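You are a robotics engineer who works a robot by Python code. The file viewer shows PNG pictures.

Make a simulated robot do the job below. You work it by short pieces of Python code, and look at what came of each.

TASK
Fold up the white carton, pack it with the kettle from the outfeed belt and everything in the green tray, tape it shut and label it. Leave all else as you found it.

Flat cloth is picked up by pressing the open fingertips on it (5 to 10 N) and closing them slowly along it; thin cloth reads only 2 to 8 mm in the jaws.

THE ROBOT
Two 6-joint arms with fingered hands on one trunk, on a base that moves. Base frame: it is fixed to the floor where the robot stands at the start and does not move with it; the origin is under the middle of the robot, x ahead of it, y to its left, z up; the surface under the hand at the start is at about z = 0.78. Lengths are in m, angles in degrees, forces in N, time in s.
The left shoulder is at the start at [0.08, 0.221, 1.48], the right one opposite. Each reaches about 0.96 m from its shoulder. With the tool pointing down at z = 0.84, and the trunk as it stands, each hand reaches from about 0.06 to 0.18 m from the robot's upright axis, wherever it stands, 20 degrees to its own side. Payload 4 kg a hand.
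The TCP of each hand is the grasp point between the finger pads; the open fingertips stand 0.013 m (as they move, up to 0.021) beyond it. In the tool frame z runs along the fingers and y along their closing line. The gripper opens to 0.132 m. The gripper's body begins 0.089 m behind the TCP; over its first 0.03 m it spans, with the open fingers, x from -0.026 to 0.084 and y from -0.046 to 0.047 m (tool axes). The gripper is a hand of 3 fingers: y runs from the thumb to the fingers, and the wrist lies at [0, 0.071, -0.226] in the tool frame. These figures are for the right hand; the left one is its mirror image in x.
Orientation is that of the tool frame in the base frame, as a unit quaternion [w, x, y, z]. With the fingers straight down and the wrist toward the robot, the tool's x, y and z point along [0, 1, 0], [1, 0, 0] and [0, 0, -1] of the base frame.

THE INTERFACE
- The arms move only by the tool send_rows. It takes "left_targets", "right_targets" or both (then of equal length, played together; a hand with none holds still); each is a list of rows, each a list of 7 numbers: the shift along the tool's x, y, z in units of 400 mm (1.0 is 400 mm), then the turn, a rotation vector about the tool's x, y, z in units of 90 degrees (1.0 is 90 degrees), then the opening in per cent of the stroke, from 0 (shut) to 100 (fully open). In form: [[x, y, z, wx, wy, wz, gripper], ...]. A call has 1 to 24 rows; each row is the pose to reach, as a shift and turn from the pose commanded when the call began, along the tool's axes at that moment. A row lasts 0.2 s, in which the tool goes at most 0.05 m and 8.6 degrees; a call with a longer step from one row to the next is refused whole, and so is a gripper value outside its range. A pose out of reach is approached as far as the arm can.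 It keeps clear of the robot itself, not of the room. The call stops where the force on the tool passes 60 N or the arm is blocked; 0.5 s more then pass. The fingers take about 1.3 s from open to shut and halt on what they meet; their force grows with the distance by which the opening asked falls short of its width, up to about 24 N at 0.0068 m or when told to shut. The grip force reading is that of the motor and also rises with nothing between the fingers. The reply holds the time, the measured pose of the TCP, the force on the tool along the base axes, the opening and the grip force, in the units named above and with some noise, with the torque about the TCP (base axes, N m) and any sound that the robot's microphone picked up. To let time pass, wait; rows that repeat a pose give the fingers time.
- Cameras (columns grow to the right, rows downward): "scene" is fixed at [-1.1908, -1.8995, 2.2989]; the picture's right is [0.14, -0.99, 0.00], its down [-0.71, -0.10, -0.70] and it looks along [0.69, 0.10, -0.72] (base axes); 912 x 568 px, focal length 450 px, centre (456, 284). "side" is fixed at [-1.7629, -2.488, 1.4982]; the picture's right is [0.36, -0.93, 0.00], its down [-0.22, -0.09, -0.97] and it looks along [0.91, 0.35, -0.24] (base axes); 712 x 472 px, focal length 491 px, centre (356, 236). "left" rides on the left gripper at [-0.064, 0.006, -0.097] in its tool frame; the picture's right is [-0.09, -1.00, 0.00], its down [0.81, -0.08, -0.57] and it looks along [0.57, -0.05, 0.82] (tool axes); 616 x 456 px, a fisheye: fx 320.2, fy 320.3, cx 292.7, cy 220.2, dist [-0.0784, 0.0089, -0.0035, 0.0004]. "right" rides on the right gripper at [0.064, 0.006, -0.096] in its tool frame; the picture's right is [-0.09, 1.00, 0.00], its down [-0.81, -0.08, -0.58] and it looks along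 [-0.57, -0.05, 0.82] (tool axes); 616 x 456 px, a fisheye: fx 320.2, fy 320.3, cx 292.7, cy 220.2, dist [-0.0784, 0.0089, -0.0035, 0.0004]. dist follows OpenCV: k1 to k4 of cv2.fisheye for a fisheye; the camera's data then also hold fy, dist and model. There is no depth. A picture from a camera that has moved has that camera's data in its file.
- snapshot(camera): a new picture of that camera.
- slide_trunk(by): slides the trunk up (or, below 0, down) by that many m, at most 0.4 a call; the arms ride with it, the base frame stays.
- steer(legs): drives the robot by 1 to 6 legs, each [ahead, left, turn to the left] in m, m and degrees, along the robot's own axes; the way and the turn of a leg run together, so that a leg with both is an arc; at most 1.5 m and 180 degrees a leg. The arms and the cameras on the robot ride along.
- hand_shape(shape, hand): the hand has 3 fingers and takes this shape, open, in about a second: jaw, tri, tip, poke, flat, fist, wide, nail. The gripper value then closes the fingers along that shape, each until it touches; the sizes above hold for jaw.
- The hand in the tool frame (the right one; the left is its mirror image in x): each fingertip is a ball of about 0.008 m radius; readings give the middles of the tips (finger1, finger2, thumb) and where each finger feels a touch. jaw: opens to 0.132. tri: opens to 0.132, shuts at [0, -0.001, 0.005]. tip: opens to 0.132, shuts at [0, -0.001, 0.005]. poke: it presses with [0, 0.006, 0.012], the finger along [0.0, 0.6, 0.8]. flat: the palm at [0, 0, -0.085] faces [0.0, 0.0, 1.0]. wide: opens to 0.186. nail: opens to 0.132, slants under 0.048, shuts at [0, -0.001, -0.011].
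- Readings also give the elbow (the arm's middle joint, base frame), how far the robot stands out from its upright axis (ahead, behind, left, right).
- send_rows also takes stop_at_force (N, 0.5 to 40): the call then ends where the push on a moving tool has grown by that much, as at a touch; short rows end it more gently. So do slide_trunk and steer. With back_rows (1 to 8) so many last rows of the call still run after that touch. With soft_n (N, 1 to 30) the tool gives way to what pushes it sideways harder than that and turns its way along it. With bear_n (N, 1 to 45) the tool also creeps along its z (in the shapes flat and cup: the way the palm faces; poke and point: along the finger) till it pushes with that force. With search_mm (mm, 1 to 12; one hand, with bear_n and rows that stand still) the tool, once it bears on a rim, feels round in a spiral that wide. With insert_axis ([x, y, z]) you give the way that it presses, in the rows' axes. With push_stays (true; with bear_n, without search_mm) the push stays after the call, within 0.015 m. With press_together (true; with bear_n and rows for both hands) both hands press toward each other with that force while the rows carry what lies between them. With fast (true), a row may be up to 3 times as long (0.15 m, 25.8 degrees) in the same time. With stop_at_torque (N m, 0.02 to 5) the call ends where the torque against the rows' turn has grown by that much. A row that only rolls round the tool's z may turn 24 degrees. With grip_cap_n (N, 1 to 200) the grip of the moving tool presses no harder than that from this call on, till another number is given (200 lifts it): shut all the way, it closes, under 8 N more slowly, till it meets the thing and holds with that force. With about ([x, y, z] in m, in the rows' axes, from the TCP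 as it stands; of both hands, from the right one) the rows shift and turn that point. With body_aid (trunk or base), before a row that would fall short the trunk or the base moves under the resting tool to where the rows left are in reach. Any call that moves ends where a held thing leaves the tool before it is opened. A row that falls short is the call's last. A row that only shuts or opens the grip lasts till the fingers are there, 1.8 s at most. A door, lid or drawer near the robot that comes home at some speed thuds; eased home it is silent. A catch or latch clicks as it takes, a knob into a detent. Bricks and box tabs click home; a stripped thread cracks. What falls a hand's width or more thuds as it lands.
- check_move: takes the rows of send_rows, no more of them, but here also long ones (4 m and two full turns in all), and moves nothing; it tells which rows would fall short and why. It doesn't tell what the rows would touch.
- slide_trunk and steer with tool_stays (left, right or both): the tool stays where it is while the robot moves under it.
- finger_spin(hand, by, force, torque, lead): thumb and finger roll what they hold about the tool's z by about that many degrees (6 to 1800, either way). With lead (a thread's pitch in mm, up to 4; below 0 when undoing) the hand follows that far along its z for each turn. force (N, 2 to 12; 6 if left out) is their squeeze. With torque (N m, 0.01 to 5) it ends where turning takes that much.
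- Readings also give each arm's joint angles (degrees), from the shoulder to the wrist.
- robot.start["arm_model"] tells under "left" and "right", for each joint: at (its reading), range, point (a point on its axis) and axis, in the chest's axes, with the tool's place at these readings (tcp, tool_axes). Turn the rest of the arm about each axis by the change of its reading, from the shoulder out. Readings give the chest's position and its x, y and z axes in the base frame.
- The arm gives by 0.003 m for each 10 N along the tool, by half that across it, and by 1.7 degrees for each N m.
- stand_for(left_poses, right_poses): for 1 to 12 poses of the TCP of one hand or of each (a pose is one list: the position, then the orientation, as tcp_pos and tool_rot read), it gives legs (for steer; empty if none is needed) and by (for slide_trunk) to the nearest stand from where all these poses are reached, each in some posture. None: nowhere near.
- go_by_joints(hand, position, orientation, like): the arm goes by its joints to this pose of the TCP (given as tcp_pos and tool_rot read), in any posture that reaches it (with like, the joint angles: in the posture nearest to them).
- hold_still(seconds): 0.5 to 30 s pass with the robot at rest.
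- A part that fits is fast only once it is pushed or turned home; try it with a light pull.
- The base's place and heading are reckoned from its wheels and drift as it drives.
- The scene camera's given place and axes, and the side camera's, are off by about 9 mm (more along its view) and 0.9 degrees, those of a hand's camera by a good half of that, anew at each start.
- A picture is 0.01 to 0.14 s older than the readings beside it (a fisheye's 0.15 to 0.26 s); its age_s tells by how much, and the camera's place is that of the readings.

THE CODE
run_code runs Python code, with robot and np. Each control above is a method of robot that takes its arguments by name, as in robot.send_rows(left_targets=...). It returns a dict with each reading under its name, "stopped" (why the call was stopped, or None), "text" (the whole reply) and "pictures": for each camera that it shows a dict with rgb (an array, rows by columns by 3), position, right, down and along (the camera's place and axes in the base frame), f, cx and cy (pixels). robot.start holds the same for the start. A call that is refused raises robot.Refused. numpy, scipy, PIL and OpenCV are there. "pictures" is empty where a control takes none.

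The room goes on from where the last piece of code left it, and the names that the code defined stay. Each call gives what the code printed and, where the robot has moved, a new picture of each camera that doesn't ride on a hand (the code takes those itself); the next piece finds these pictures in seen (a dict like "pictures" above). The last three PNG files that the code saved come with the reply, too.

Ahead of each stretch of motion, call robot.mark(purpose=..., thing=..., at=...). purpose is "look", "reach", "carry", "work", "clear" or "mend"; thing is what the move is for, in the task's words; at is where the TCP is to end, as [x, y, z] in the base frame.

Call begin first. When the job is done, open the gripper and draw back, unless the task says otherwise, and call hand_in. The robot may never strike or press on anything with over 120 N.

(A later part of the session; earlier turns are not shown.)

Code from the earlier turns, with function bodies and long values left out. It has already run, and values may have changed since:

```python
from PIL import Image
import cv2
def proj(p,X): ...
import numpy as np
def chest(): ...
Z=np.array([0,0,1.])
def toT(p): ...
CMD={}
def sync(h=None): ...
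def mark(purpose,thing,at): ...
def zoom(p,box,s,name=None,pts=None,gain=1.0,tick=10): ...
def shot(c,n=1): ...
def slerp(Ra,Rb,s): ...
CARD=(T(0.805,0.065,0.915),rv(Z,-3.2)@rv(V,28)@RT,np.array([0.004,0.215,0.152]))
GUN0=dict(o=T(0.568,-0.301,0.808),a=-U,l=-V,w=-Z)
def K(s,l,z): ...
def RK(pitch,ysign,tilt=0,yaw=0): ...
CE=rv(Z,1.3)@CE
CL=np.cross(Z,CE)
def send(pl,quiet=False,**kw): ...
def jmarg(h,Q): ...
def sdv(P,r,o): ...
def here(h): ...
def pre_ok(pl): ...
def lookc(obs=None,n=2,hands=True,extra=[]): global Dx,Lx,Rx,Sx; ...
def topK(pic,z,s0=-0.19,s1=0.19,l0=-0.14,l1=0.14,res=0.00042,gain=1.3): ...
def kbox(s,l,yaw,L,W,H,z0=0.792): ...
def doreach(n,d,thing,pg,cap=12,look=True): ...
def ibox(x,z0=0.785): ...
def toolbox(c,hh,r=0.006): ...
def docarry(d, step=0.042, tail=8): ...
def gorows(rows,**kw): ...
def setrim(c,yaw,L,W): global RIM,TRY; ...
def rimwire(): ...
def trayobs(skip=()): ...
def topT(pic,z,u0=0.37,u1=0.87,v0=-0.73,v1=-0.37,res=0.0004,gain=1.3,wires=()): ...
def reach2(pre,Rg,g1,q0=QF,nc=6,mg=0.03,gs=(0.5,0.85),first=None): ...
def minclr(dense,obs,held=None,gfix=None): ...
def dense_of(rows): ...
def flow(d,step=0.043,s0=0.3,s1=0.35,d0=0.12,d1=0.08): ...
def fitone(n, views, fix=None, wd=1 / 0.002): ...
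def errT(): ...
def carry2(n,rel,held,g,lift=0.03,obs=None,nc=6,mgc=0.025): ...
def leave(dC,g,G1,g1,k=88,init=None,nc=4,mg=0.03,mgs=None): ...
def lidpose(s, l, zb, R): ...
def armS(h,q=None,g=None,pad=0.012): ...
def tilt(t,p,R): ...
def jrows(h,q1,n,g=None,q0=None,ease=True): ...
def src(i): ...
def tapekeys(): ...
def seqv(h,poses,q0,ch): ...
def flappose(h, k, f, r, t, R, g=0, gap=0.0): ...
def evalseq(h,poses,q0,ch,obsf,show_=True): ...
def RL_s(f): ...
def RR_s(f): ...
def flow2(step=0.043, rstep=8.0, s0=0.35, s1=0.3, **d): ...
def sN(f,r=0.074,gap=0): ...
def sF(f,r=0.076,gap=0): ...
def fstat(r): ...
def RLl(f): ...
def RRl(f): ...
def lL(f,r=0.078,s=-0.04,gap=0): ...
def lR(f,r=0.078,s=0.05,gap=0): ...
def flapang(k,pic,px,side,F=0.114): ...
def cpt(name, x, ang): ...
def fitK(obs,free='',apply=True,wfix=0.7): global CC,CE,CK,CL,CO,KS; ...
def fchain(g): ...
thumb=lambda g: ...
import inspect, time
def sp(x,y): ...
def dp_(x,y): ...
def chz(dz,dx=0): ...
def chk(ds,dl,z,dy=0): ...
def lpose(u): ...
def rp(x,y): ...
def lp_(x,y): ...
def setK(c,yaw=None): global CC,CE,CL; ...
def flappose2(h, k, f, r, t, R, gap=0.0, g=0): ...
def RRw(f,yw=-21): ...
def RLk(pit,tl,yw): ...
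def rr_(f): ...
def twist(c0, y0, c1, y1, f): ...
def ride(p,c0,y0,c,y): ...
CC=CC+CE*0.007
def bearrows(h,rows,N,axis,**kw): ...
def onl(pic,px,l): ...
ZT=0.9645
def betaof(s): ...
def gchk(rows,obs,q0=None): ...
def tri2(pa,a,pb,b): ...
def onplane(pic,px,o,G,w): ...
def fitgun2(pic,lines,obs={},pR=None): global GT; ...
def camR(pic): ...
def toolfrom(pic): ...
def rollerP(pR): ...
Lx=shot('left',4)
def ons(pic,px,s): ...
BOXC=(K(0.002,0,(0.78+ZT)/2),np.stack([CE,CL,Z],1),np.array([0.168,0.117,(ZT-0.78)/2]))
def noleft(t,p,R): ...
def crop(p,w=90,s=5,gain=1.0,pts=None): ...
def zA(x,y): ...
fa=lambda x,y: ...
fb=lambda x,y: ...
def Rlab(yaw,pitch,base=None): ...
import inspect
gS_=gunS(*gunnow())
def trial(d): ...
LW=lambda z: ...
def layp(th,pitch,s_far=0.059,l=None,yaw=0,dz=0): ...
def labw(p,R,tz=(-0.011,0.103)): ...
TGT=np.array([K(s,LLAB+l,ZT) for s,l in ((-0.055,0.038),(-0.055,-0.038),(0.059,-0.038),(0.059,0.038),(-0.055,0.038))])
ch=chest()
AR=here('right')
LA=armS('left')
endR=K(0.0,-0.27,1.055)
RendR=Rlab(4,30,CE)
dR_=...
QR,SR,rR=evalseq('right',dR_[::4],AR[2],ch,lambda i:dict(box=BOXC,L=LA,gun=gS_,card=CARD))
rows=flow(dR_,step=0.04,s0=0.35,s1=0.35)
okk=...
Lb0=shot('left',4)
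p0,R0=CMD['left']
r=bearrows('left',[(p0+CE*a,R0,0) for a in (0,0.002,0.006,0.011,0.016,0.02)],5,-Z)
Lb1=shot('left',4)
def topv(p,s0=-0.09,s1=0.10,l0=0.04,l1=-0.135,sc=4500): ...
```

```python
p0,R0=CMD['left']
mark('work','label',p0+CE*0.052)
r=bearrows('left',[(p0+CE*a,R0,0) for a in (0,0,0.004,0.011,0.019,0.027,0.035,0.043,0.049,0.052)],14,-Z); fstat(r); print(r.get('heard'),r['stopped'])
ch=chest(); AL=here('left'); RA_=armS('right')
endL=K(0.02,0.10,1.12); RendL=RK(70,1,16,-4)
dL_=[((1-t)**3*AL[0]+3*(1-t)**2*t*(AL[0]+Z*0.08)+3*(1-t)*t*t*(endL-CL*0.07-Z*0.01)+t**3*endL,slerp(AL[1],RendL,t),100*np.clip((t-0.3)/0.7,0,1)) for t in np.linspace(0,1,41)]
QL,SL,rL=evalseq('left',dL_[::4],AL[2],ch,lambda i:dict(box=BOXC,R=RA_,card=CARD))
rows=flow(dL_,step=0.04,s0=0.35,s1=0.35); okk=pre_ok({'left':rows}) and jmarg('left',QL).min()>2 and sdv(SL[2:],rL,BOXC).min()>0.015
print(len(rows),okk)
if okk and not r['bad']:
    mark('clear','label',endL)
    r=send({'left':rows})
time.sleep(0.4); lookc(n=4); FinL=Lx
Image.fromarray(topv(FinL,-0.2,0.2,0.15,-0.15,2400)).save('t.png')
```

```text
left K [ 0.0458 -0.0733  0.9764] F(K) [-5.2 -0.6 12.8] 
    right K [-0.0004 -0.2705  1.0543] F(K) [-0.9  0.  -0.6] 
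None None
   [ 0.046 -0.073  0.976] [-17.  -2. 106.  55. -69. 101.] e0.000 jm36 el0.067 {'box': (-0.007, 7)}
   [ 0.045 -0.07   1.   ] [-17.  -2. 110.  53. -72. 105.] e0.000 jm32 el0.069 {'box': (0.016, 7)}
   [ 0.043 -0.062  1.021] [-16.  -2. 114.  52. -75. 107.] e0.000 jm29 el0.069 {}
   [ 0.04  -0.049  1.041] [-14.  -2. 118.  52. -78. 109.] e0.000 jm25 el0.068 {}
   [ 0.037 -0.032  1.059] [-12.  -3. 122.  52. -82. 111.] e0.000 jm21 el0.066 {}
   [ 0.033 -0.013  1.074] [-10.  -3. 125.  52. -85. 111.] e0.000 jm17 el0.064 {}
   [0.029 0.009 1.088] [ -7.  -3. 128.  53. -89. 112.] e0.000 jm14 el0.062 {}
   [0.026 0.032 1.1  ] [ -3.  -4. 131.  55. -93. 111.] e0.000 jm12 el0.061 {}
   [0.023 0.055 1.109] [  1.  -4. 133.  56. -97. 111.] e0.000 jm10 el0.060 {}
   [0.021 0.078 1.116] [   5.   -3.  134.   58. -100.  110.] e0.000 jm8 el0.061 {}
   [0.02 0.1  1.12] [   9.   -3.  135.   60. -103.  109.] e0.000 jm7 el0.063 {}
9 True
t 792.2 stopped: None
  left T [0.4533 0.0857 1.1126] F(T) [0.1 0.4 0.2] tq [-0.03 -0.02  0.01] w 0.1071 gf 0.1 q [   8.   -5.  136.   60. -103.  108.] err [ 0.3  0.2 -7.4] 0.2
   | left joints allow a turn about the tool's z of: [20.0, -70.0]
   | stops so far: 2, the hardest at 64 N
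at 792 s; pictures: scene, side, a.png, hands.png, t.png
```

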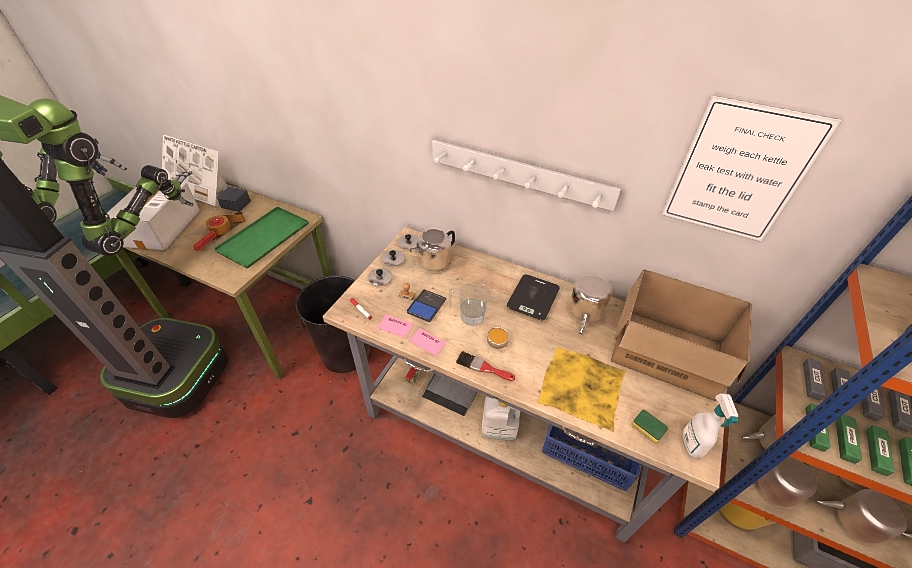

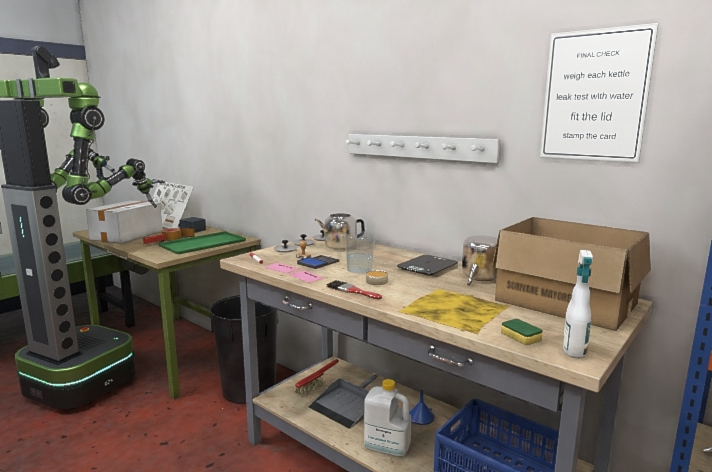

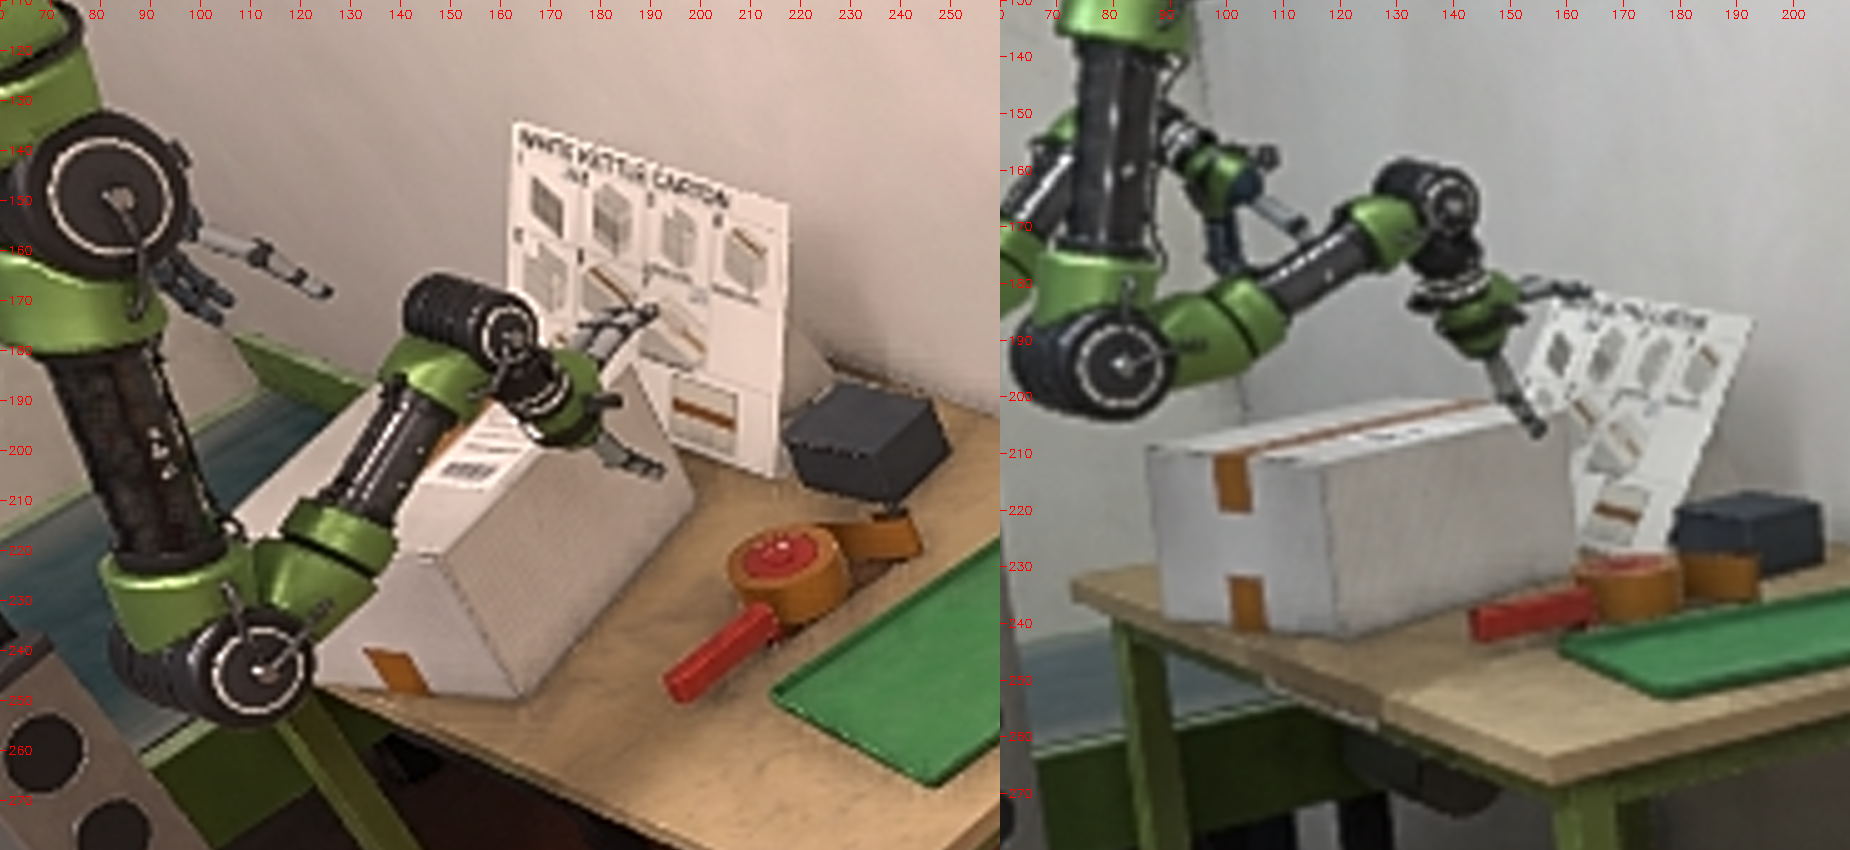

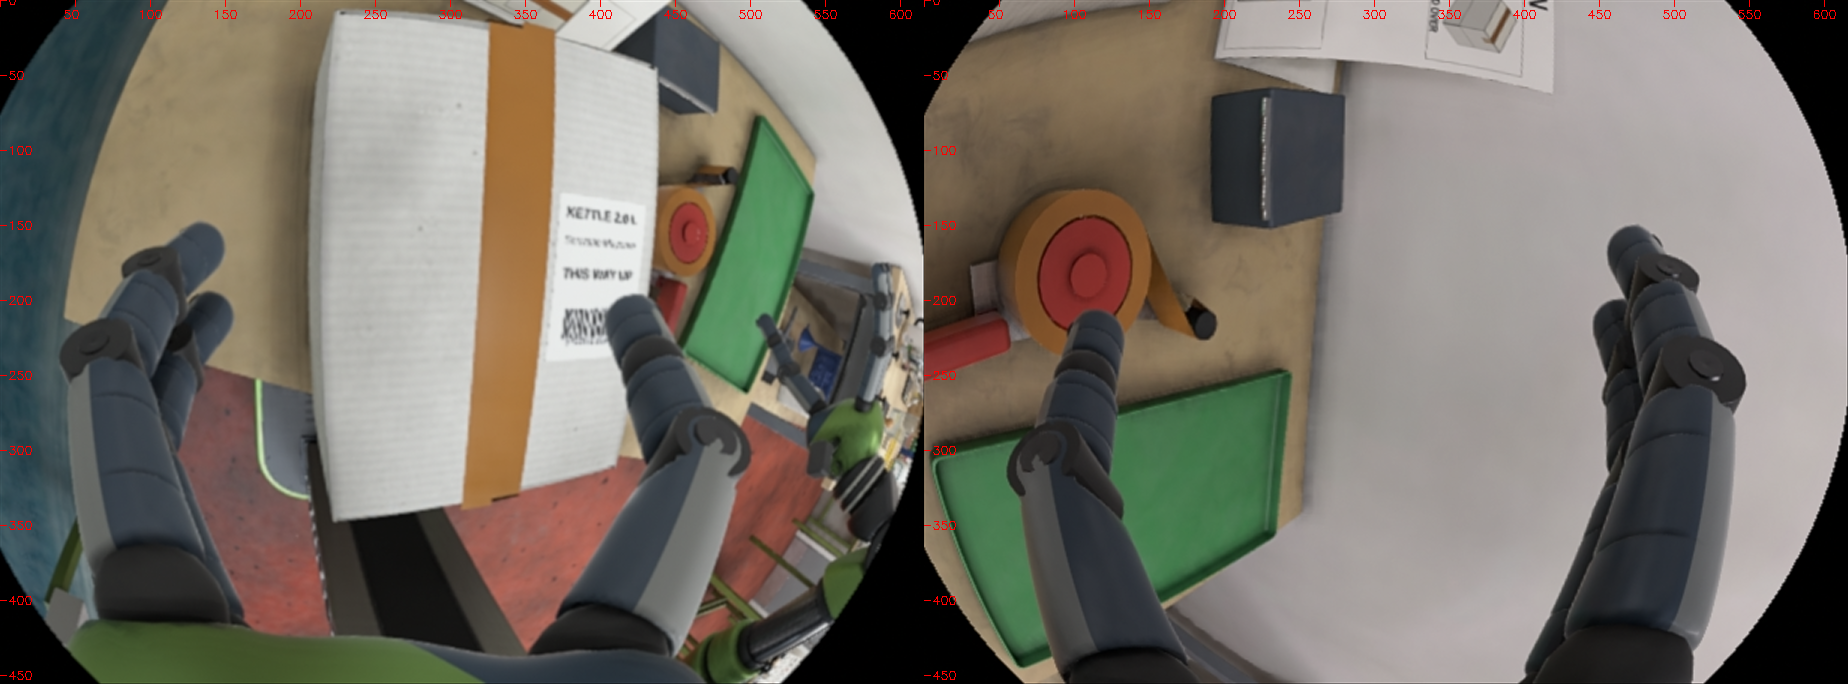

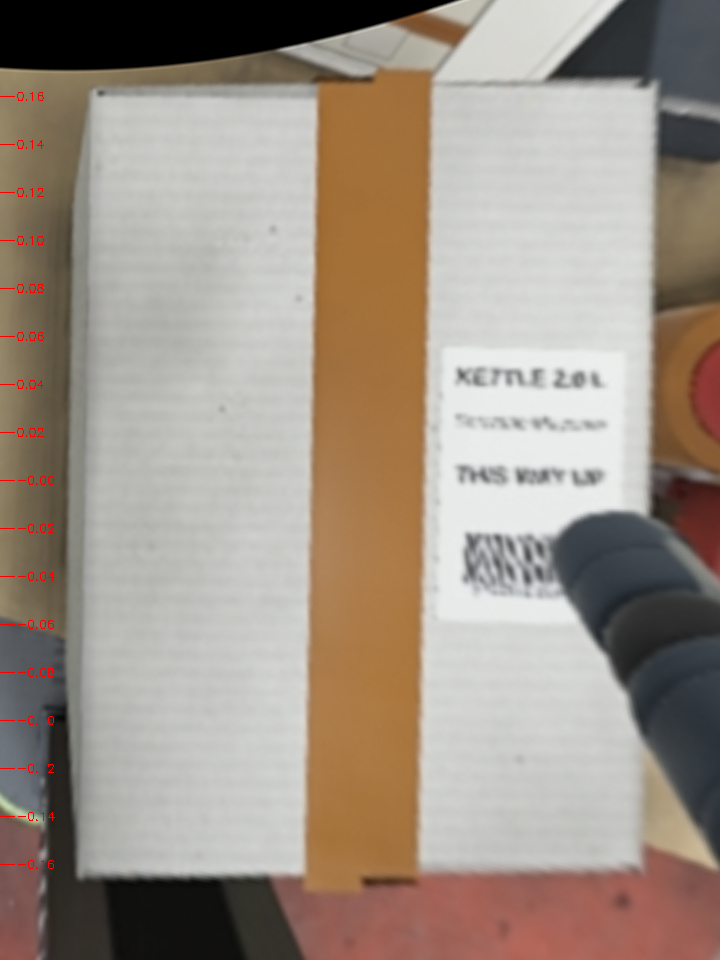

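```python
Sx=shot('scene',4); Dx=shot('side',4); P0=robot.start['pictures']
a=np.vstack([zoom(P0['scene'],(0,100,360,330),2.6,tick=40),zoom(Sx,(0,100,360,330),2.6,tick=40)])
b=np.vstack([zoom(P0['side'],(0,140,300,332),3.115,tick=40),zoom(Dx,(0,140,300,332),3.115,tick=40)])
h_=min(a.shape[0],b.shape[0]); Image.fromarray(np.hstack([a[:h_],b[:h_]])).save('a.png')
d_=np.abs(cv2.GaussianBlur(Sx['rgb'].astype(np.float32),(0,0),1.2)-cv2.GaussianBlur(P0['scene']['rgb'].astype(np.float32),(0,0),1.2)).max(2)
Image.fromarray(np.clip(d_*4,0,255).astype(np.uint8)).save('d.png')
print(toT(GUN0['o']).round(3), r['left_grip_width'], r['right_grip_width'])
```

```text
[ 0.566 -0.3    0.809] 0.1071 0.1309
at 792 s; pictures: a.png, d.png
```

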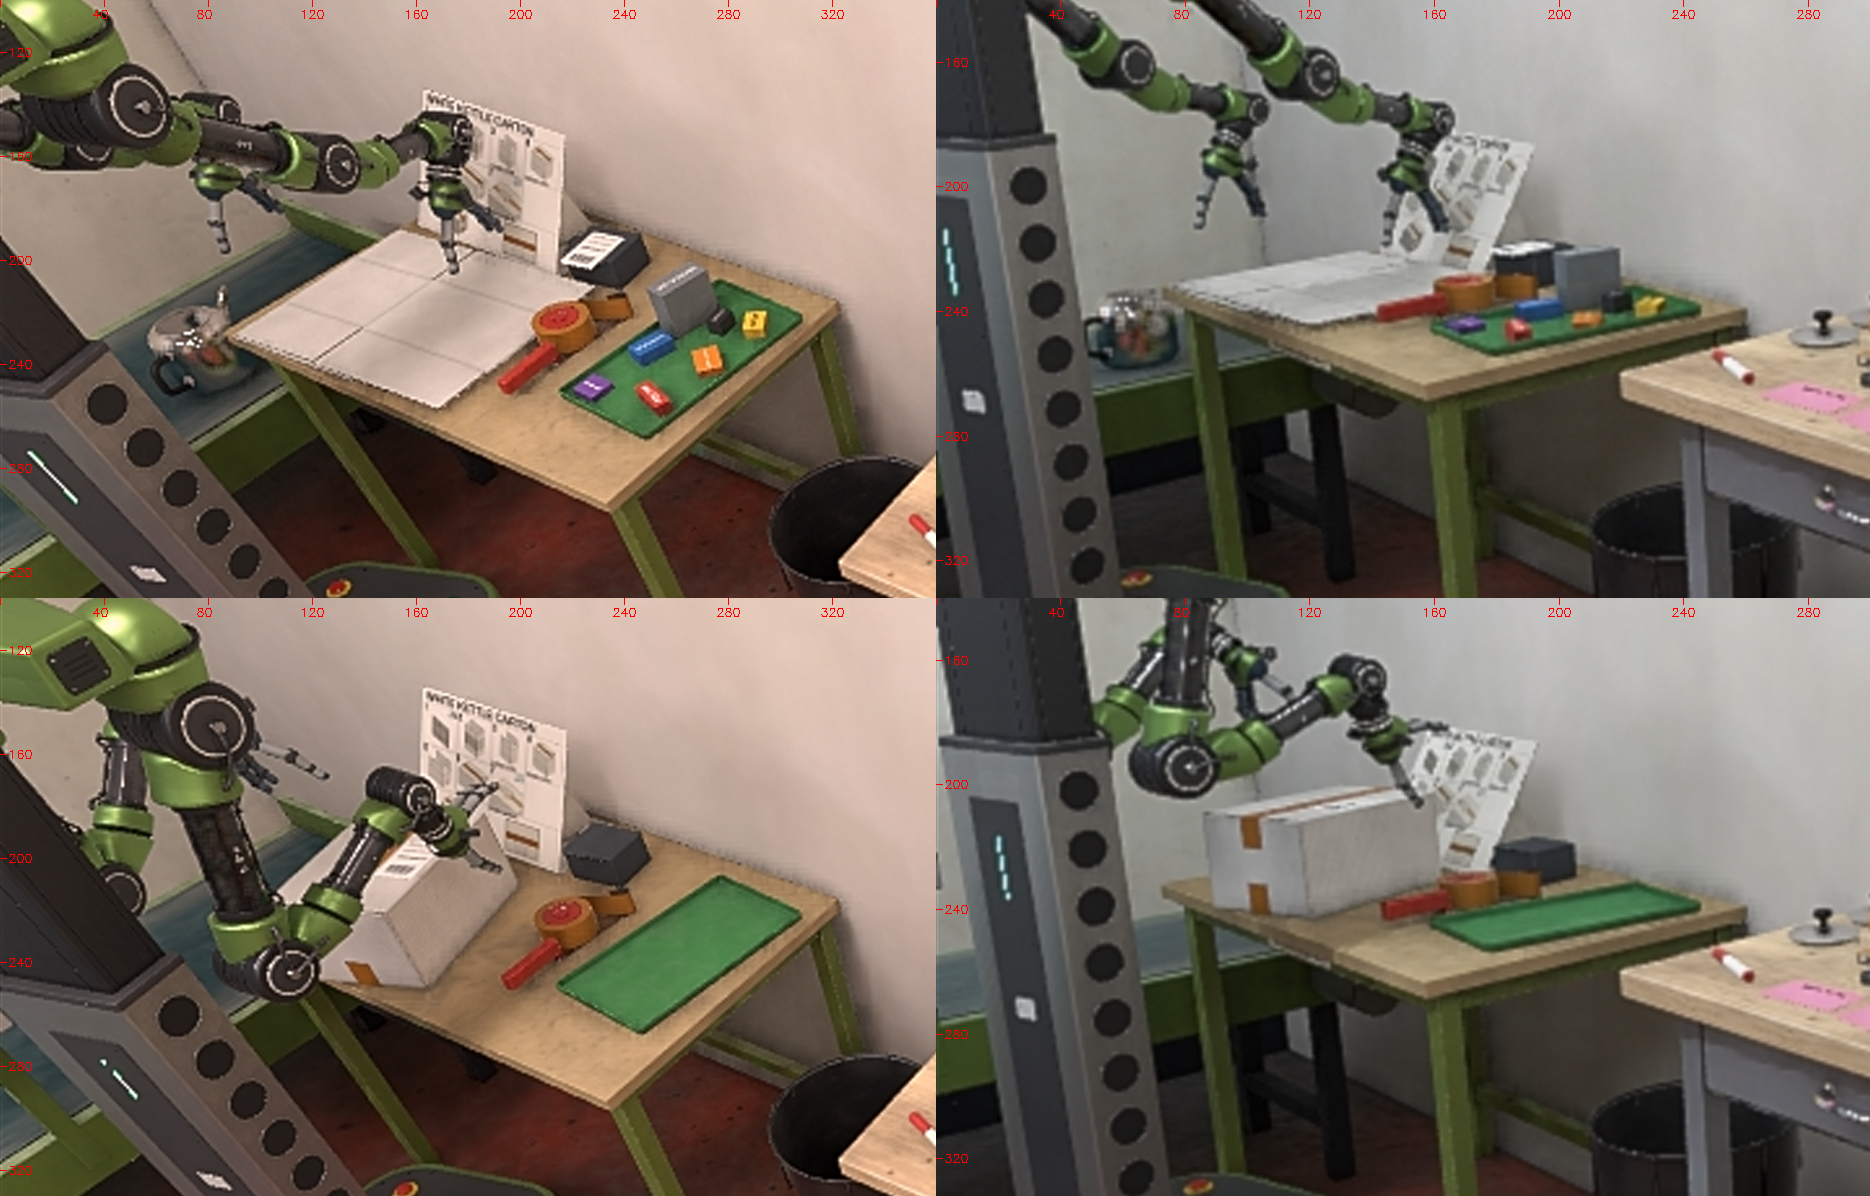

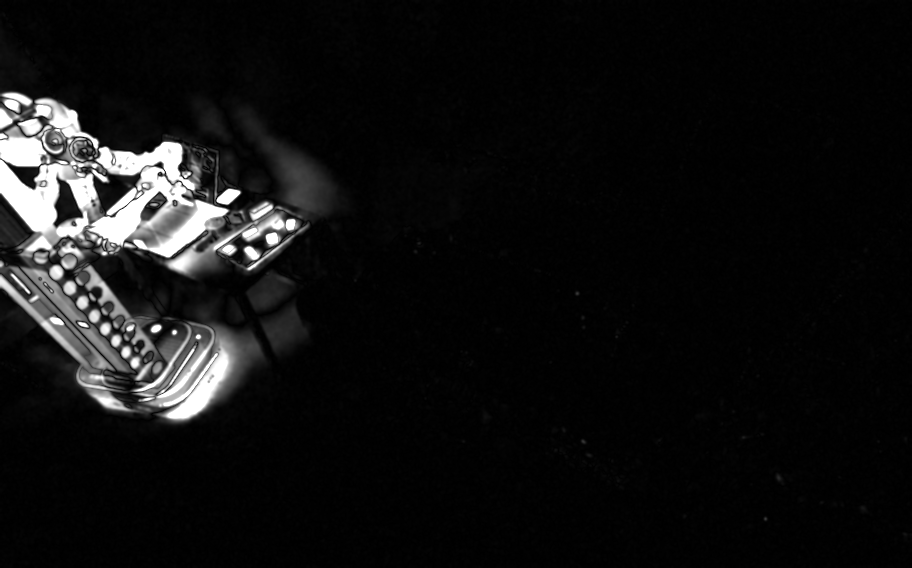

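Request:
hand_in()

```text
Handed in.
```

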